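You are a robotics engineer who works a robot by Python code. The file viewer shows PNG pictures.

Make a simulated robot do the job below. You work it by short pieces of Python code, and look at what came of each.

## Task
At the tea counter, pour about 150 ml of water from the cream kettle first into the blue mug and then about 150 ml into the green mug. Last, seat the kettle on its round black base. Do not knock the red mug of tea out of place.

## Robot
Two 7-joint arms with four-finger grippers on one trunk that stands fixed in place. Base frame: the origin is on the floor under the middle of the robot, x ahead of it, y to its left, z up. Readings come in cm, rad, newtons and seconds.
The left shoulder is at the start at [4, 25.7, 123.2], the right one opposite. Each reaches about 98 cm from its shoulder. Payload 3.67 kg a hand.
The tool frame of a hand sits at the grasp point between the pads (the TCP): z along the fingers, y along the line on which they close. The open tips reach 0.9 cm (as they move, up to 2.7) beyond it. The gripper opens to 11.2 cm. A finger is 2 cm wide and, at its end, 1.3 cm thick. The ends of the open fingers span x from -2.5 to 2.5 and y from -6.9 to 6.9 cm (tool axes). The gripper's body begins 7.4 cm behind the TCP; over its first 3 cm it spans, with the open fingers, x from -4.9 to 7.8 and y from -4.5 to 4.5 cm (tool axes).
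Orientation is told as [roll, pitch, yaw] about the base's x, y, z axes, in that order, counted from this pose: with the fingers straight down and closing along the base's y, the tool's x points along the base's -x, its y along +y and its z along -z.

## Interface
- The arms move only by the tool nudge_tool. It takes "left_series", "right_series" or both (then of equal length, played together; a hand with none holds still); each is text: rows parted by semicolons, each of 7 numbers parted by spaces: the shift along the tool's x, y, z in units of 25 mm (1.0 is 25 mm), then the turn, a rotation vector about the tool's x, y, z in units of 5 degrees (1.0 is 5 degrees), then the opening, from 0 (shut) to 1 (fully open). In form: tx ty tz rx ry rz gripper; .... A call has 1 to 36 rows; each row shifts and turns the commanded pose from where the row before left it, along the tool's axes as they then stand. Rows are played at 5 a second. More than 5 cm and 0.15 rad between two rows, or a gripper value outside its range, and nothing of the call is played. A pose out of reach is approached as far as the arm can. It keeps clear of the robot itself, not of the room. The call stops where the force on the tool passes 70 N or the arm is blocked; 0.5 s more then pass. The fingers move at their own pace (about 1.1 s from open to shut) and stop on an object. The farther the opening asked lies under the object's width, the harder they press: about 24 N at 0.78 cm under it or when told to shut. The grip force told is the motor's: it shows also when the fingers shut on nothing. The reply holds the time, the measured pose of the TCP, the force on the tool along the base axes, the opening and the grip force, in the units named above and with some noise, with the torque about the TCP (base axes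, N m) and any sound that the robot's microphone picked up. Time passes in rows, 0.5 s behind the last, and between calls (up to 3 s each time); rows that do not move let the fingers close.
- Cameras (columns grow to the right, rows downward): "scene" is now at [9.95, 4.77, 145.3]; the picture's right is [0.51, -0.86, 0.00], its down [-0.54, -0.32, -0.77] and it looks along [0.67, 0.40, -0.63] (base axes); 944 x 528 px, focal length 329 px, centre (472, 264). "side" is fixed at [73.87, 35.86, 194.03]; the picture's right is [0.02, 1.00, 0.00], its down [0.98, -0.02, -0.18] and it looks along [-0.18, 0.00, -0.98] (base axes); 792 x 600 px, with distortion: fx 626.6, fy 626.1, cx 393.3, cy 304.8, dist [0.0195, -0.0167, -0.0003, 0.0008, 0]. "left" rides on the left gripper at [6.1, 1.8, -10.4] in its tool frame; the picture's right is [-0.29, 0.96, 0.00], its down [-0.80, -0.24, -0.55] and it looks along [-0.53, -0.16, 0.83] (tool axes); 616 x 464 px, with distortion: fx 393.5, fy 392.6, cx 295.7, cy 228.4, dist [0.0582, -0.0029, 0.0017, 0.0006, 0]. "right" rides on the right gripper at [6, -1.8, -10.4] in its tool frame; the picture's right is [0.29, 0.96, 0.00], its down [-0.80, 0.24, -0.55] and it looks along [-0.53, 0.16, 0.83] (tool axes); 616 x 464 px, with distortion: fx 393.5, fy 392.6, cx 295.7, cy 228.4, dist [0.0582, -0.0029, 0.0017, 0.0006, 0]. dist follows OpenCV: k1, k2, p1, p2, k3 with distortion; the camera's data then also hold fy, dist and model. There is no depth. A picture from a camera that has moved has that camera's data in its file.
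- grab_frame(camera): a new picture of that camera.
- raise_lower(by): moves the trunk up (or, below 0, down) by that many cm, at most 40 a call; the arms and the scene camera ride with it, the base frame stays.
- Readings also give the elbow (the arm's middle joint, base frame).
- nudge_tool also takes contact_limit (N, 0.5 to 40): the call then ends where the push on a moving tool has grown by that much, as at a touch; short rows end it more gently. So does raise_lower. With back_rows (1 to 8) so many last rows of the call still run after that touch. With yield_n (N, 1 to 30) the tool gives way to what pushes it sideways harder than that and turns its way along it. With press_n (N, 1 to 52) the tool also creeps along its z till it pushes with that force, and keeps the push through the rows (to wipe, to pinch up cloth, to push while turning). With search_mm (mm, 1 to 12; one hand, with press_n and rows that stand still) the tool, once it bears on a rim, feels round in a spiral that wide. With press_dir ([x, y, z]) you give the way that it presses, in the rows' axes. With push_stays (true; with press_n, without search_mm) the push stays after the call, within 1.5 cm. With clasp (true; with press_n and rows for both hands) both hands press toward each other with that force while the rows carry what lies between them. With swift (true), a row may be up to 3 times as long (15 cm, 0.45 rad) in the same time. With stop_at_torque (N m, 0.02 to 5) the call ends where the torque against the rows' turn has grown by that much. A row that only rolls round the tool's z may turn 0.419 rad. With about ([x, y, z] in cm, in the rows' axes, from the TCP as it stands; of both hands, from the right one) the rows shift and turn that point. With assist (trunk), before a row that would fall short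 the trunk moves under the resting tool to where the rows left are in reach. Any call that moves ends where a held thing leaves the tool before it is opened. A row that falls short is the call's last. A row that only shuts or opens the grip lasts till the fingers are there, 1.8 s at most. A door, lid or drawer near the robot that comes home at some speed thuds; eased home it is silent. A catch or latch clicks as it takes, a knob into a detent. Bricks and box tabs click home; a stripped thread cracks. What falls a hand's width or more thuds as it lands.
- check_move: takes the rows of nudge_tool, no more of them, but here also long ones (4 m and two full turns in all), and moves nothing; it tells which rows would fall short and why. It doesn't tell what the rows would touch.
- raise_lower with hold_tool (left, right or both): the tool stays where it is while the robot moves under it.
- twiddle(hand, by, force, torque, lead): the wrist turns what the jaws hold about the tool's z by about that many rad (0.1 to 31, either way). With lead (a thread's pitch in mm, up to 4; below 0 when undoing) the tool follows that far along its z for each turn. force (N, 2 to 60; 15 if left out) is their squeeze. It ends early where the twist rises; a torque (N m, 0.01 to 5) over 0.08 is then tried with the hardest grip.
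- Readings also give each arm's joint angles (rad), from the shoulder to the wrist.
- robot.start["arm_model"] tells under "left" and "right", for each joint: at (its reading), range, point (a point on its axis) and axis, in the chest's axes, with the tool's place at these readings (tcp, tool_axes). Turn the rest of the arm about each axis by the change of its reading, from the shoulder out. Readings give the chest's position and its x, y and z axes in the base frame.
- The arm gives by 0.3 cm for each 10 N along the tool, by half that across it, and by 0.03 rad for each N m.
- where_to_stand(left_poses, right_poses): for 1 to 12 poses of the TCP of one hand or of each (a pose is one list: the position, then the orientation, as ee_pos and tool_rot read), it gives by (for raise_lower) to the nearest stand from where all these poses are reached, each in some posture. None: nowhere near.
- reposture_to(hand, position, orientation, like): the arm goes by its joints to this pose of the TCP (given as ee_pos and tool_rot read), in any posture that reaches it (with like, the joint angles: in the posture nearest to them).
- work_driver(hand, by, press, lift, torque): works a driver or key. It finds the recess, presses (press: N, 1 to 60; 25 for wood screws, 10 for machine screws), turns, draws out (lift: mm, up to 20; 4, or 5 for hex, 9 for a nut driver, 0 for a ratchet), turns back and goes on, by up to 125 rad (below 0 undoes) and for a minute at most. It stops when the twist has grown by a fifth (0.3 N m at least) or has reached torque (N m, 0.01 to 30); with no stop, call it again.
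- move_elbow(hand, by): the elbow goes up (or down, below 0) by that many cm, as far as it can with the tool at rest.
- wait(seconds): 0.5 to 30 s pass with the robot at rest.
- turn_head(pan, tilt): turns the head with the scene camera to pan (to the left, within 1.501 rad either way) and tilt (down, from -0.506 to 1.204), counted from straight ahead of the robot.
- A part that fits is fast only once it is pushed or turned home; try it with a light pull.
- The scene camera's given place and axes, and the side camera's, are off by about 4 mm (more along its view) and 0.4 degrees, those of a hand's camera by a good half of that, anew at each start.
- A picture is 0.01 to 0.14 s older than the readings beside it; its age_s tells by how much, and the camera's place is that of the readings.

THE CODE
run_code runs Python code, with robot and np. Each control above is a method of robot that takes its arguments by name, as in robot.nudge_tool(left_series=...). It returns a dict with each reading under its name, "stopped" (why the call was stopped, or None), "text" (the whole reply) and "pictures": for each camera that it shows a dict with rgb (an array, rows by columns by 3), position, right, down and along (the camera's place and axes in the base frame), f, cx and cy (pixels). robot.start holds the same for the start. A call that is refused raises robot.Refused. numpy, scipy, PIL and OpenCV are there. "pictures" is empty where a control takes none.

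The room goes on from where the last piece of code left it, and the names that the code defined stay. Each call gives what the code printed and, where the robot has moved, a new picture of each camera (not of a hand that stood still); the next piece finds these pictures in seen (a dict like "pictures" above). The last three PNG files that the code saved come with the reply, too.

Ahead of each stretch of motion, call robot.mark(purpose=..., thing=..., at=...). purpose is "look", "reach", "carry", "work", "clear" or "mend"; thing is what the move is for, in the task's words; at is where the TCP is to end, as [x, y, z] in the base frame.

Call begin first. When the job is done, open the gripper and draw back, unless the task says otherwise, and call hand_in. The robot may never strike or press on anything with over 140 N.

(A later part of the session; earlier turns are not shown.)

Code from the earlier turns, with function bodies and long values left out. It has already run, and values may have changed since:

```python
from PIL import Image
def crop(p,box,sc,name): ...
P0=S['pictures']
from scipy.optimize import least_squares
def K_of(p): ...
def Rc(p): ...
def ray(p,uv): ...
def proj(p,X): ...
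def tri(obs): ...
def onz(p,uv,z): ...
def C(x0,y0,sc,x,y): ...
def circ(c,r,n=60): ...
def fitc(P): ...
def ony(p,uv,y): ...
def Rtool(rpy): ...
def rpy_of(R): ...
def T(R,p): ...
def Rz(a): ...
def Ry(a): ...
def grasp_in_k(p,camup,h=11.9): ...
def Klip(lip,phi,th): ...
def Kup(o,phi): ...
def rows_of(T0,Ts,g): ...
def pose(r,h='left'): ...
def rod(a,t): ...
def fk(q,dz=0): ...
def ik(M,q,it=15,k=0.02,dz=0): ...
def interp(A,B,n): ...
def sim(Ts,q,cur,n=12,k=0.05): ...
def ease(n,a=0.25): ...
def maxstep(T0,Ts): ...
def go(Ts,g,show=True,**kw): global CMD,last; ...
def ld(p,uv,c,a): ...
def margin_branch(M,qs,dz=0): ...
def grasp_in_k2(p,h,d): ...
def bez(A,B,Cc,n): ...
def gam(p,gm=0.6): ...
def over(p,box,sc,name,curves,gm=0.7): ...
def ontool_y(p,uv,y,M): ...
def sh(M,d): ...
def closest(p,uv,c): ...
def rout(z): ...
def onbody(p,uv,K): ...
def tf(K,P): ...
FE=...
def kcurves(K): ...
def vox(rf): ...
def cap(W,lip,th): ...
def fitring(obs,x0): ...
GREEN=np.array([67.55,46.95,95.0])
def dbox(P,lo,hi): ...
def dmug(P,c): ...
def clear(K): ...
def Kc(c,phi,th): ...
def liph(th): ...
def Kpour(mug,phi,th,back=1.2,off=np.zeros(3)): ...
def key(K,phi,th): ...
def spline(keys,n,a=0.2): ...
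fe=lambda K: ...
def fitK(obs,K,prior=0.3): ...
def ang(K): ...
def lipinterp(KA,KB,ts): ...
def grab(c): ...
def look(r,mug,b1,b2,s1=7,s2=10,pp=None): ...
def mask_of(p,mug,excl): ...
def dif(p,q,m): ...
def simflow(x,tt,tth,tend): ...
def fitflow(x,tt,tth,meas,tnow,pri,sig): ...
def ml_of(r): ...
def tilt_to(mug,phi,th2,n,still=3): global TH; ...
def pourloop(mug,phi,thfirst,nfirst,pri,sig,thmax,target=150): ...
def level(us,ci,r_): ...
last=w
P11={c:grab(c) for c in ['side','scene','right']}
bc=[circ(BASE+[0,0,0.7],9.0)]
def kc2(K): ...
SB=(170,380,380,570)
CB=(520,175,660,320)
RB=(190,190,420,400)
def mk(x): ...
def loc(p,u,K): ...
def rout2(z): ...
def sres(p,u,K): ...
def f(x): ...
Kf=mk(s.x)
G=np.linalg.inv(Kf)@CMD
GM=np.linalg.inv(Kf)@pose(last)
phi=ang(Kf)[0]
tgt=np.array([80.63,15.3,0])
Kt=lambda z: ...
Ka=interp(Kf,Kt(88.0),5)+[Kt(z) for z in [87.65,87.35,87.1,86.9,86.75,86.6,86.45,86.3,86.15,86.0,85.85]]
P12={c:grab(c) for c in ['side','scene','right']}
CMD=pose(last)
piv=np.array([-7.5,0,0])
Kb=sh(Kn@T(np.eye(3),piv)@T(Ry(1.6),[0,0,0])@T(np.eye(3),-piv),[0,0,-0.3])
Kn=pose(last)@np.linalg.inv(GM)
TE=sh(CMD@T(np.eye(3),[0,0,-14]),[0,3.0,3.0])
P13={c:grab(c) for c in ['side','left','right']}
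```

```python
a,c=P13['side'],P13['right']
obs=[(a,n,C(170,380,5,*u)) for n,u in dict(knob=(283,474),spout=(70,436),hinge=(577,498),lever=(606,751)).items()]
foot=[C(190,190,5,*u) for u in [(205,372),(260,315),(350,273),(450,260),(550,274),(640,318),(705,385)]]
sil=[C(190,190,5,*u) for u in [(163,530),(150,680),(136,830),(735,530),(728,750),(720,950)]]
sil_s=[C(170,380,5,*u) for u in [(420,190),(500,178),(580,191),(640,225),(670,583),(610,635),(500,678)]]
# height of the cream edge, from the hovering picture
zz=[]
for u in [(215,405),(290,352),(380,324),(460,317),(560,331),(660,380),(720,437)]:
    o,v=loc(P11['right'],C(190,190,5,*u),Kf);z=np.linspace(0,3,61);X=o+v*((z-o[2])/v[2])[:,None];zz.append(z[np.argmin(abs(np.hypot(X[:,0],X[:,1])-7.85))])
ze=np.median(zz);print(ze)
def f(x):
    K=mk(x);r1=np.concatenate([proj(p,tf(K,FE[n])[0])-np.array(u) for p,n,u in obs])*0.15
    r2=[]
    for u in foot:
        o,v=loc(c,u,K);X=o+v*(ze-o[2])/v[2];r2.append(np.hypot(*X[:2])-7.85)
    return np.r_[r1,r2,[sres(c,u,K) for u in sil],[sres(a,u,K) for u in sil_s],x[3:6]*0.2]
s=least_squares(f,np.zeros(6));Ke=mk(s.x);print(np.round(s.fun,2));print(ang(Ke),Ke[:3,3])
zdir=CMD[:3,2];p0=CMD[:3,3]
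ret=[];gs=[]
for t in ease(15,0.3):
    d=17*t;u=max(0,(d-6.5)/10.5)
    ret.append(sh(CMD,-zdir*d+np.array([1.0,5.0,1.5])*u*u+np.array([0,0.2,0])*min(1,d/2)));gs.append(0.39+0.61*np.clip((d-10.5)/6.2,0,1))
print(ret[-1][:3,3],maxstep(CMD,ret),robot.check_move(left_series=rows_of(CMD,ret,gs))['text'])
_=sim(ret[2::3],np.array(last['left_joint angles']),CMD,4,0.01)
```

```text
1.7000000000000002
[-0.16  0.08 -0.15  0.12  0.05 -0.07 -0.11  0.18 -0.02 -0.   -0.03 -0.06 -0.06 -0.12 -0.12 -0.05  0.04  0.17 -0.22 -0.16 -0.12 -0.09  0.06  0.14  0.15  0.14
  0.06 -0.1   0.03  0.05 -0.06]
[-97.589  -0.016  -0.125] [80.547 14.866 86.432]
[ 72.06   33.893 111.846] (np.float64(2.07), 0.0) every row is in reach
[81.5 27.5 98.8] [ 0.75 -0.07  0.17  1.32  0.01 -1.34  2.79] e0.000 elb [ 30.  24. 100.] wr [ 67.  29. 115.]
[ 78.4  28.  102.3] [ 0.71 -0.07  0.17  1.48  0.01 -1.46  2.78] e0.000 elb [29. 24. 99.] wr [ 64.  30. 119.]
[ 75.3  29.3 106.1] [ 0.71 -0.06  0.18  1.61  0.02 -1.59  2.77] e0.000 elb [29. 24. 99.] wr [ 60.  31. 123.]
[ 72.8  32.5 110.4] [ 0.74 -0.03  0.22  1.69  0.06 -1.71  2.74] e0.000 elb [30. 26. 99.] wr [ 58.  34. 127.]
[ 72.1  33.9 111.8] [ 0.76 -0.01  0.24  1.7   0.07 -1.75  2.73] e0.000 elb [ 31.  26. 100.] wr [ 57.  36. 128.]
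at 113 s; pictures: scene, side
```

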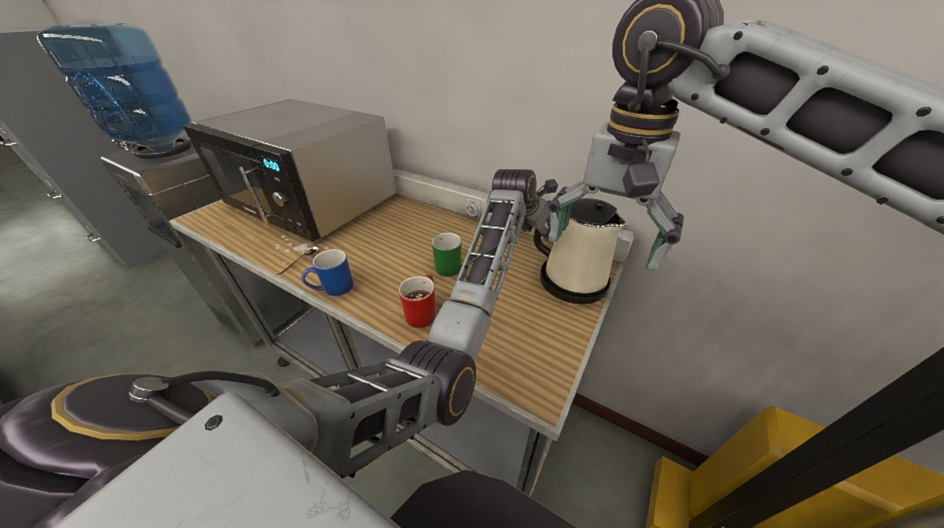

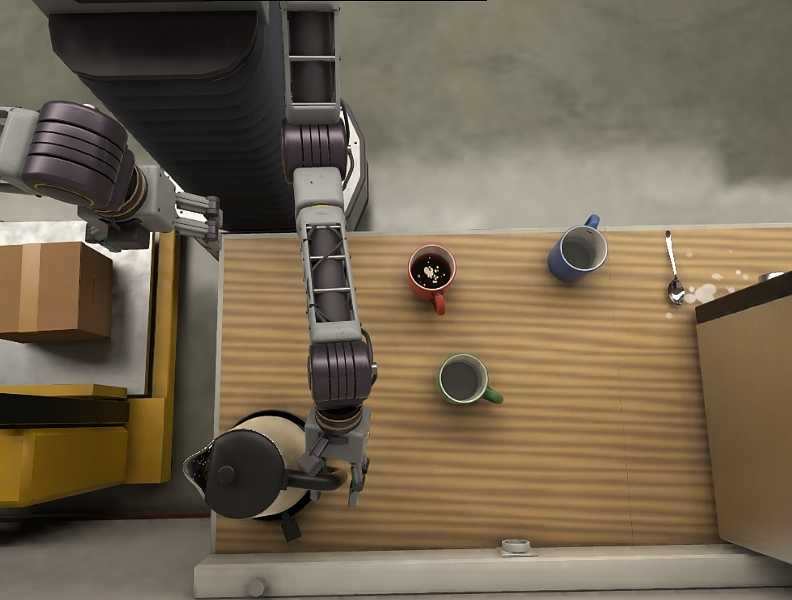

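```python
robot.mark(purpose='clear',thing='cream kettle',at=list(map(float,ret[-1][:3,3])))
r=go(ret,gs)
PE={c:grab(c) for c in ['side','scene']}
A=np.asarray(P0['side']['rgb'])[200:420,390:700];B=np.asarray(PE['side']['rgb'])[200:420,390:700]
Image.fromarray(np.vstack([A,B]).astype(np.uint8)).resize((930,1320),Image.LANCZOS).save('a.png')
over(PE['side'],SB,4,'b.png',kc2(Ke)+bc)
```

```text
t: 116.4
left_ee_pos: [72.11, 33.99, 111.81]
left_tool_rot: [-0.094, 0.732, 2.886]
left_wrist_force: [0.2, 0.9, 0.8]
left_torque: [0.04, -0.04, -0.02]
left_opening: 11.19
left_grasp_force: 0.0
left_joint angles: [0.757, -0.012, 0.239, 1.73, 0.058, -1.761, 2.723]
left_elbow: [30.53, 26.05, 99.68]
right_ee_pos: [50.1, 8.09, 119.54]
right_tool_rot: [-0.002, 0.003, -0.002]
right_wrist_force: [-0.6, 0.3, 0.0]
right_torque: [-0.01, 0.04, -0.01]
right_opening: 11.21
right_grasp_force: 0.2
right_joint angles: [1.749, 0.178, -1.325, 1.496, -1.414, 1.855, -1.778]
right_elbow: [38.51, -28.94, 130.02]
left joints allow a turn about the tool's z of: [6.283, -0.524]
trunk travel left (down, up): [-35.2, 16.1]
chest position: [0.5, 0.18, 122.99]
chest axes: [[1.0, 0.0, -0.0052], [0.0, 1.0, -0.001], [0.0052, 0.001, 1.0]]
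head pan, tilt: [0.538, 0.681]
err [ 0.05   0.097 -0.036] [0.477 0.056 0.068]
at 116 s; pictures: scene, left, side, a.png, b.png
```

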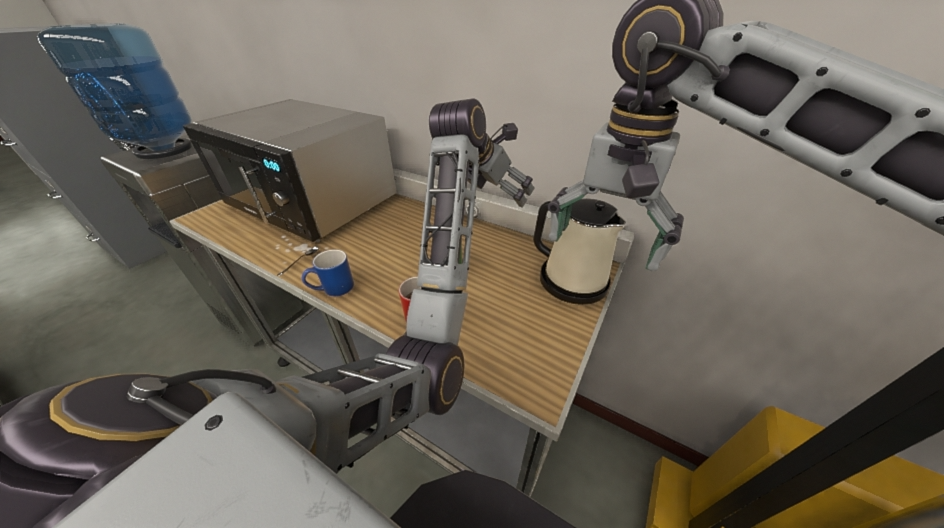

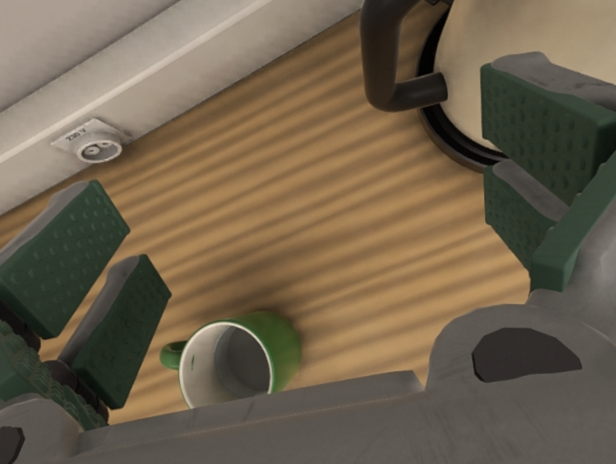

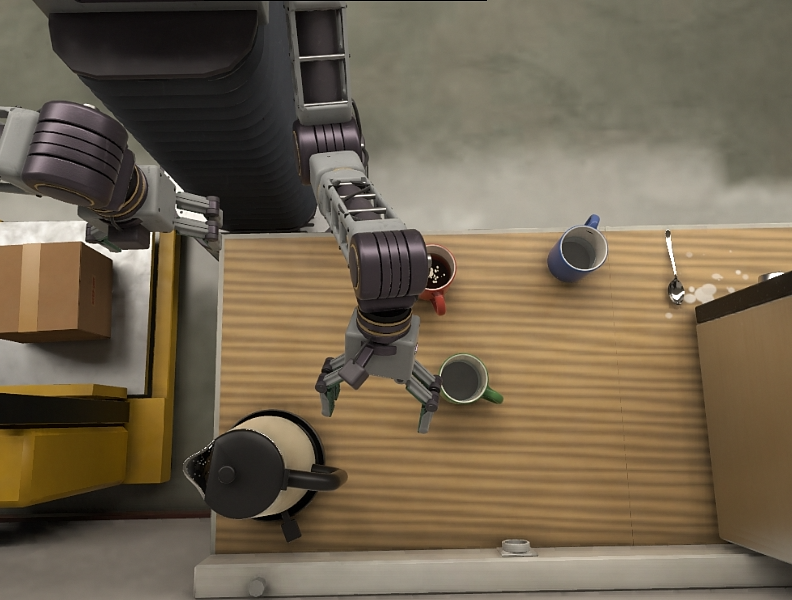

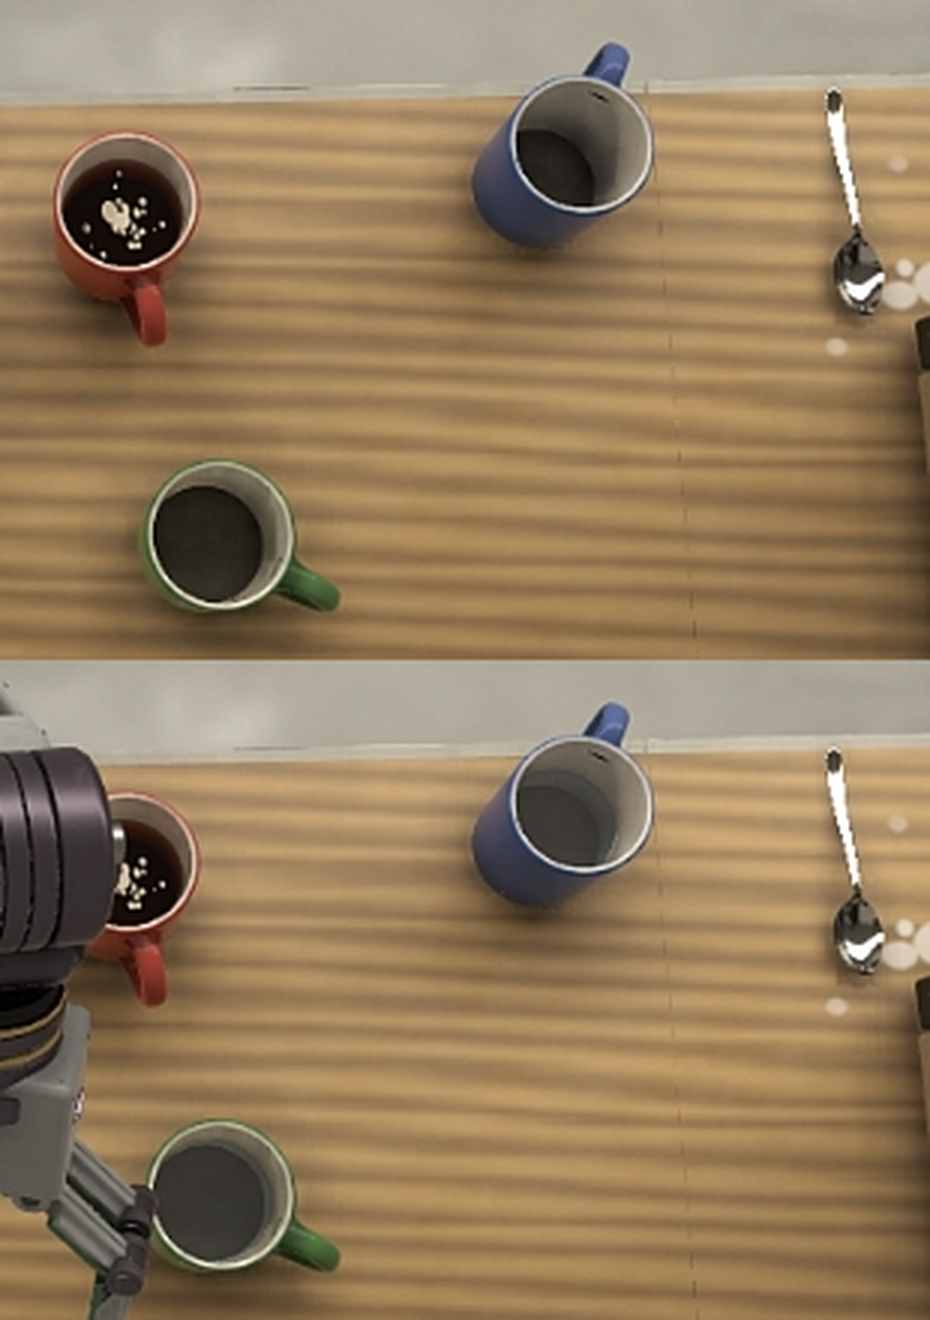

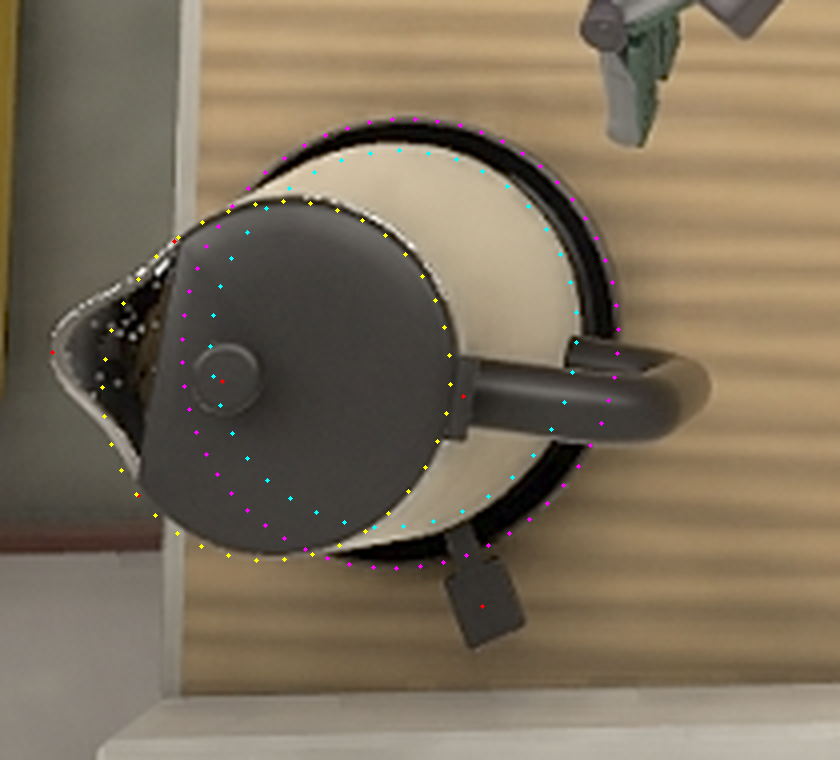

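```python
LE=seen['left']
over(LE,(165,300,310,420),8,'a.png',[circ(GREEN,3.56,40),circ([*GREEN[:2],89.45],3.53,40)],0.7)
over(LE,(390,0,540,190),5,'b.png',[],0.5)
```

```text
at 116 s; pictures: a.png, b.png
```

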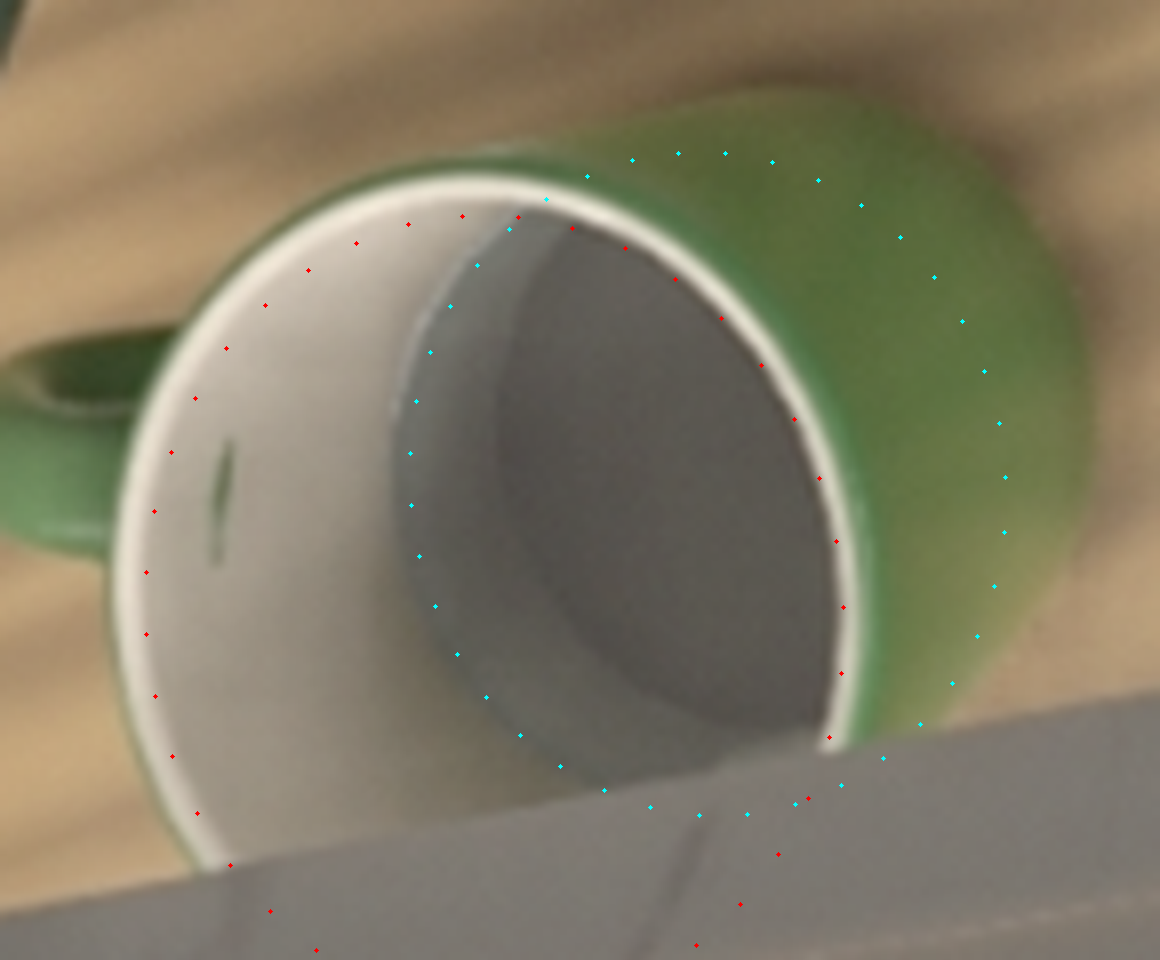

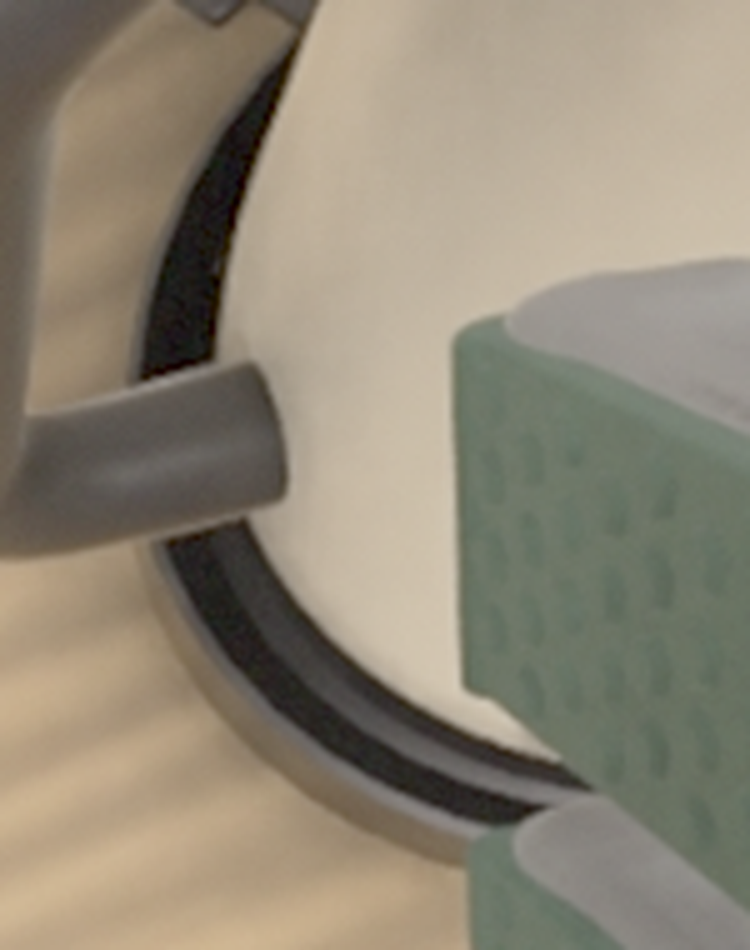

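Request:
hand_in()

```text
Handed in.
```

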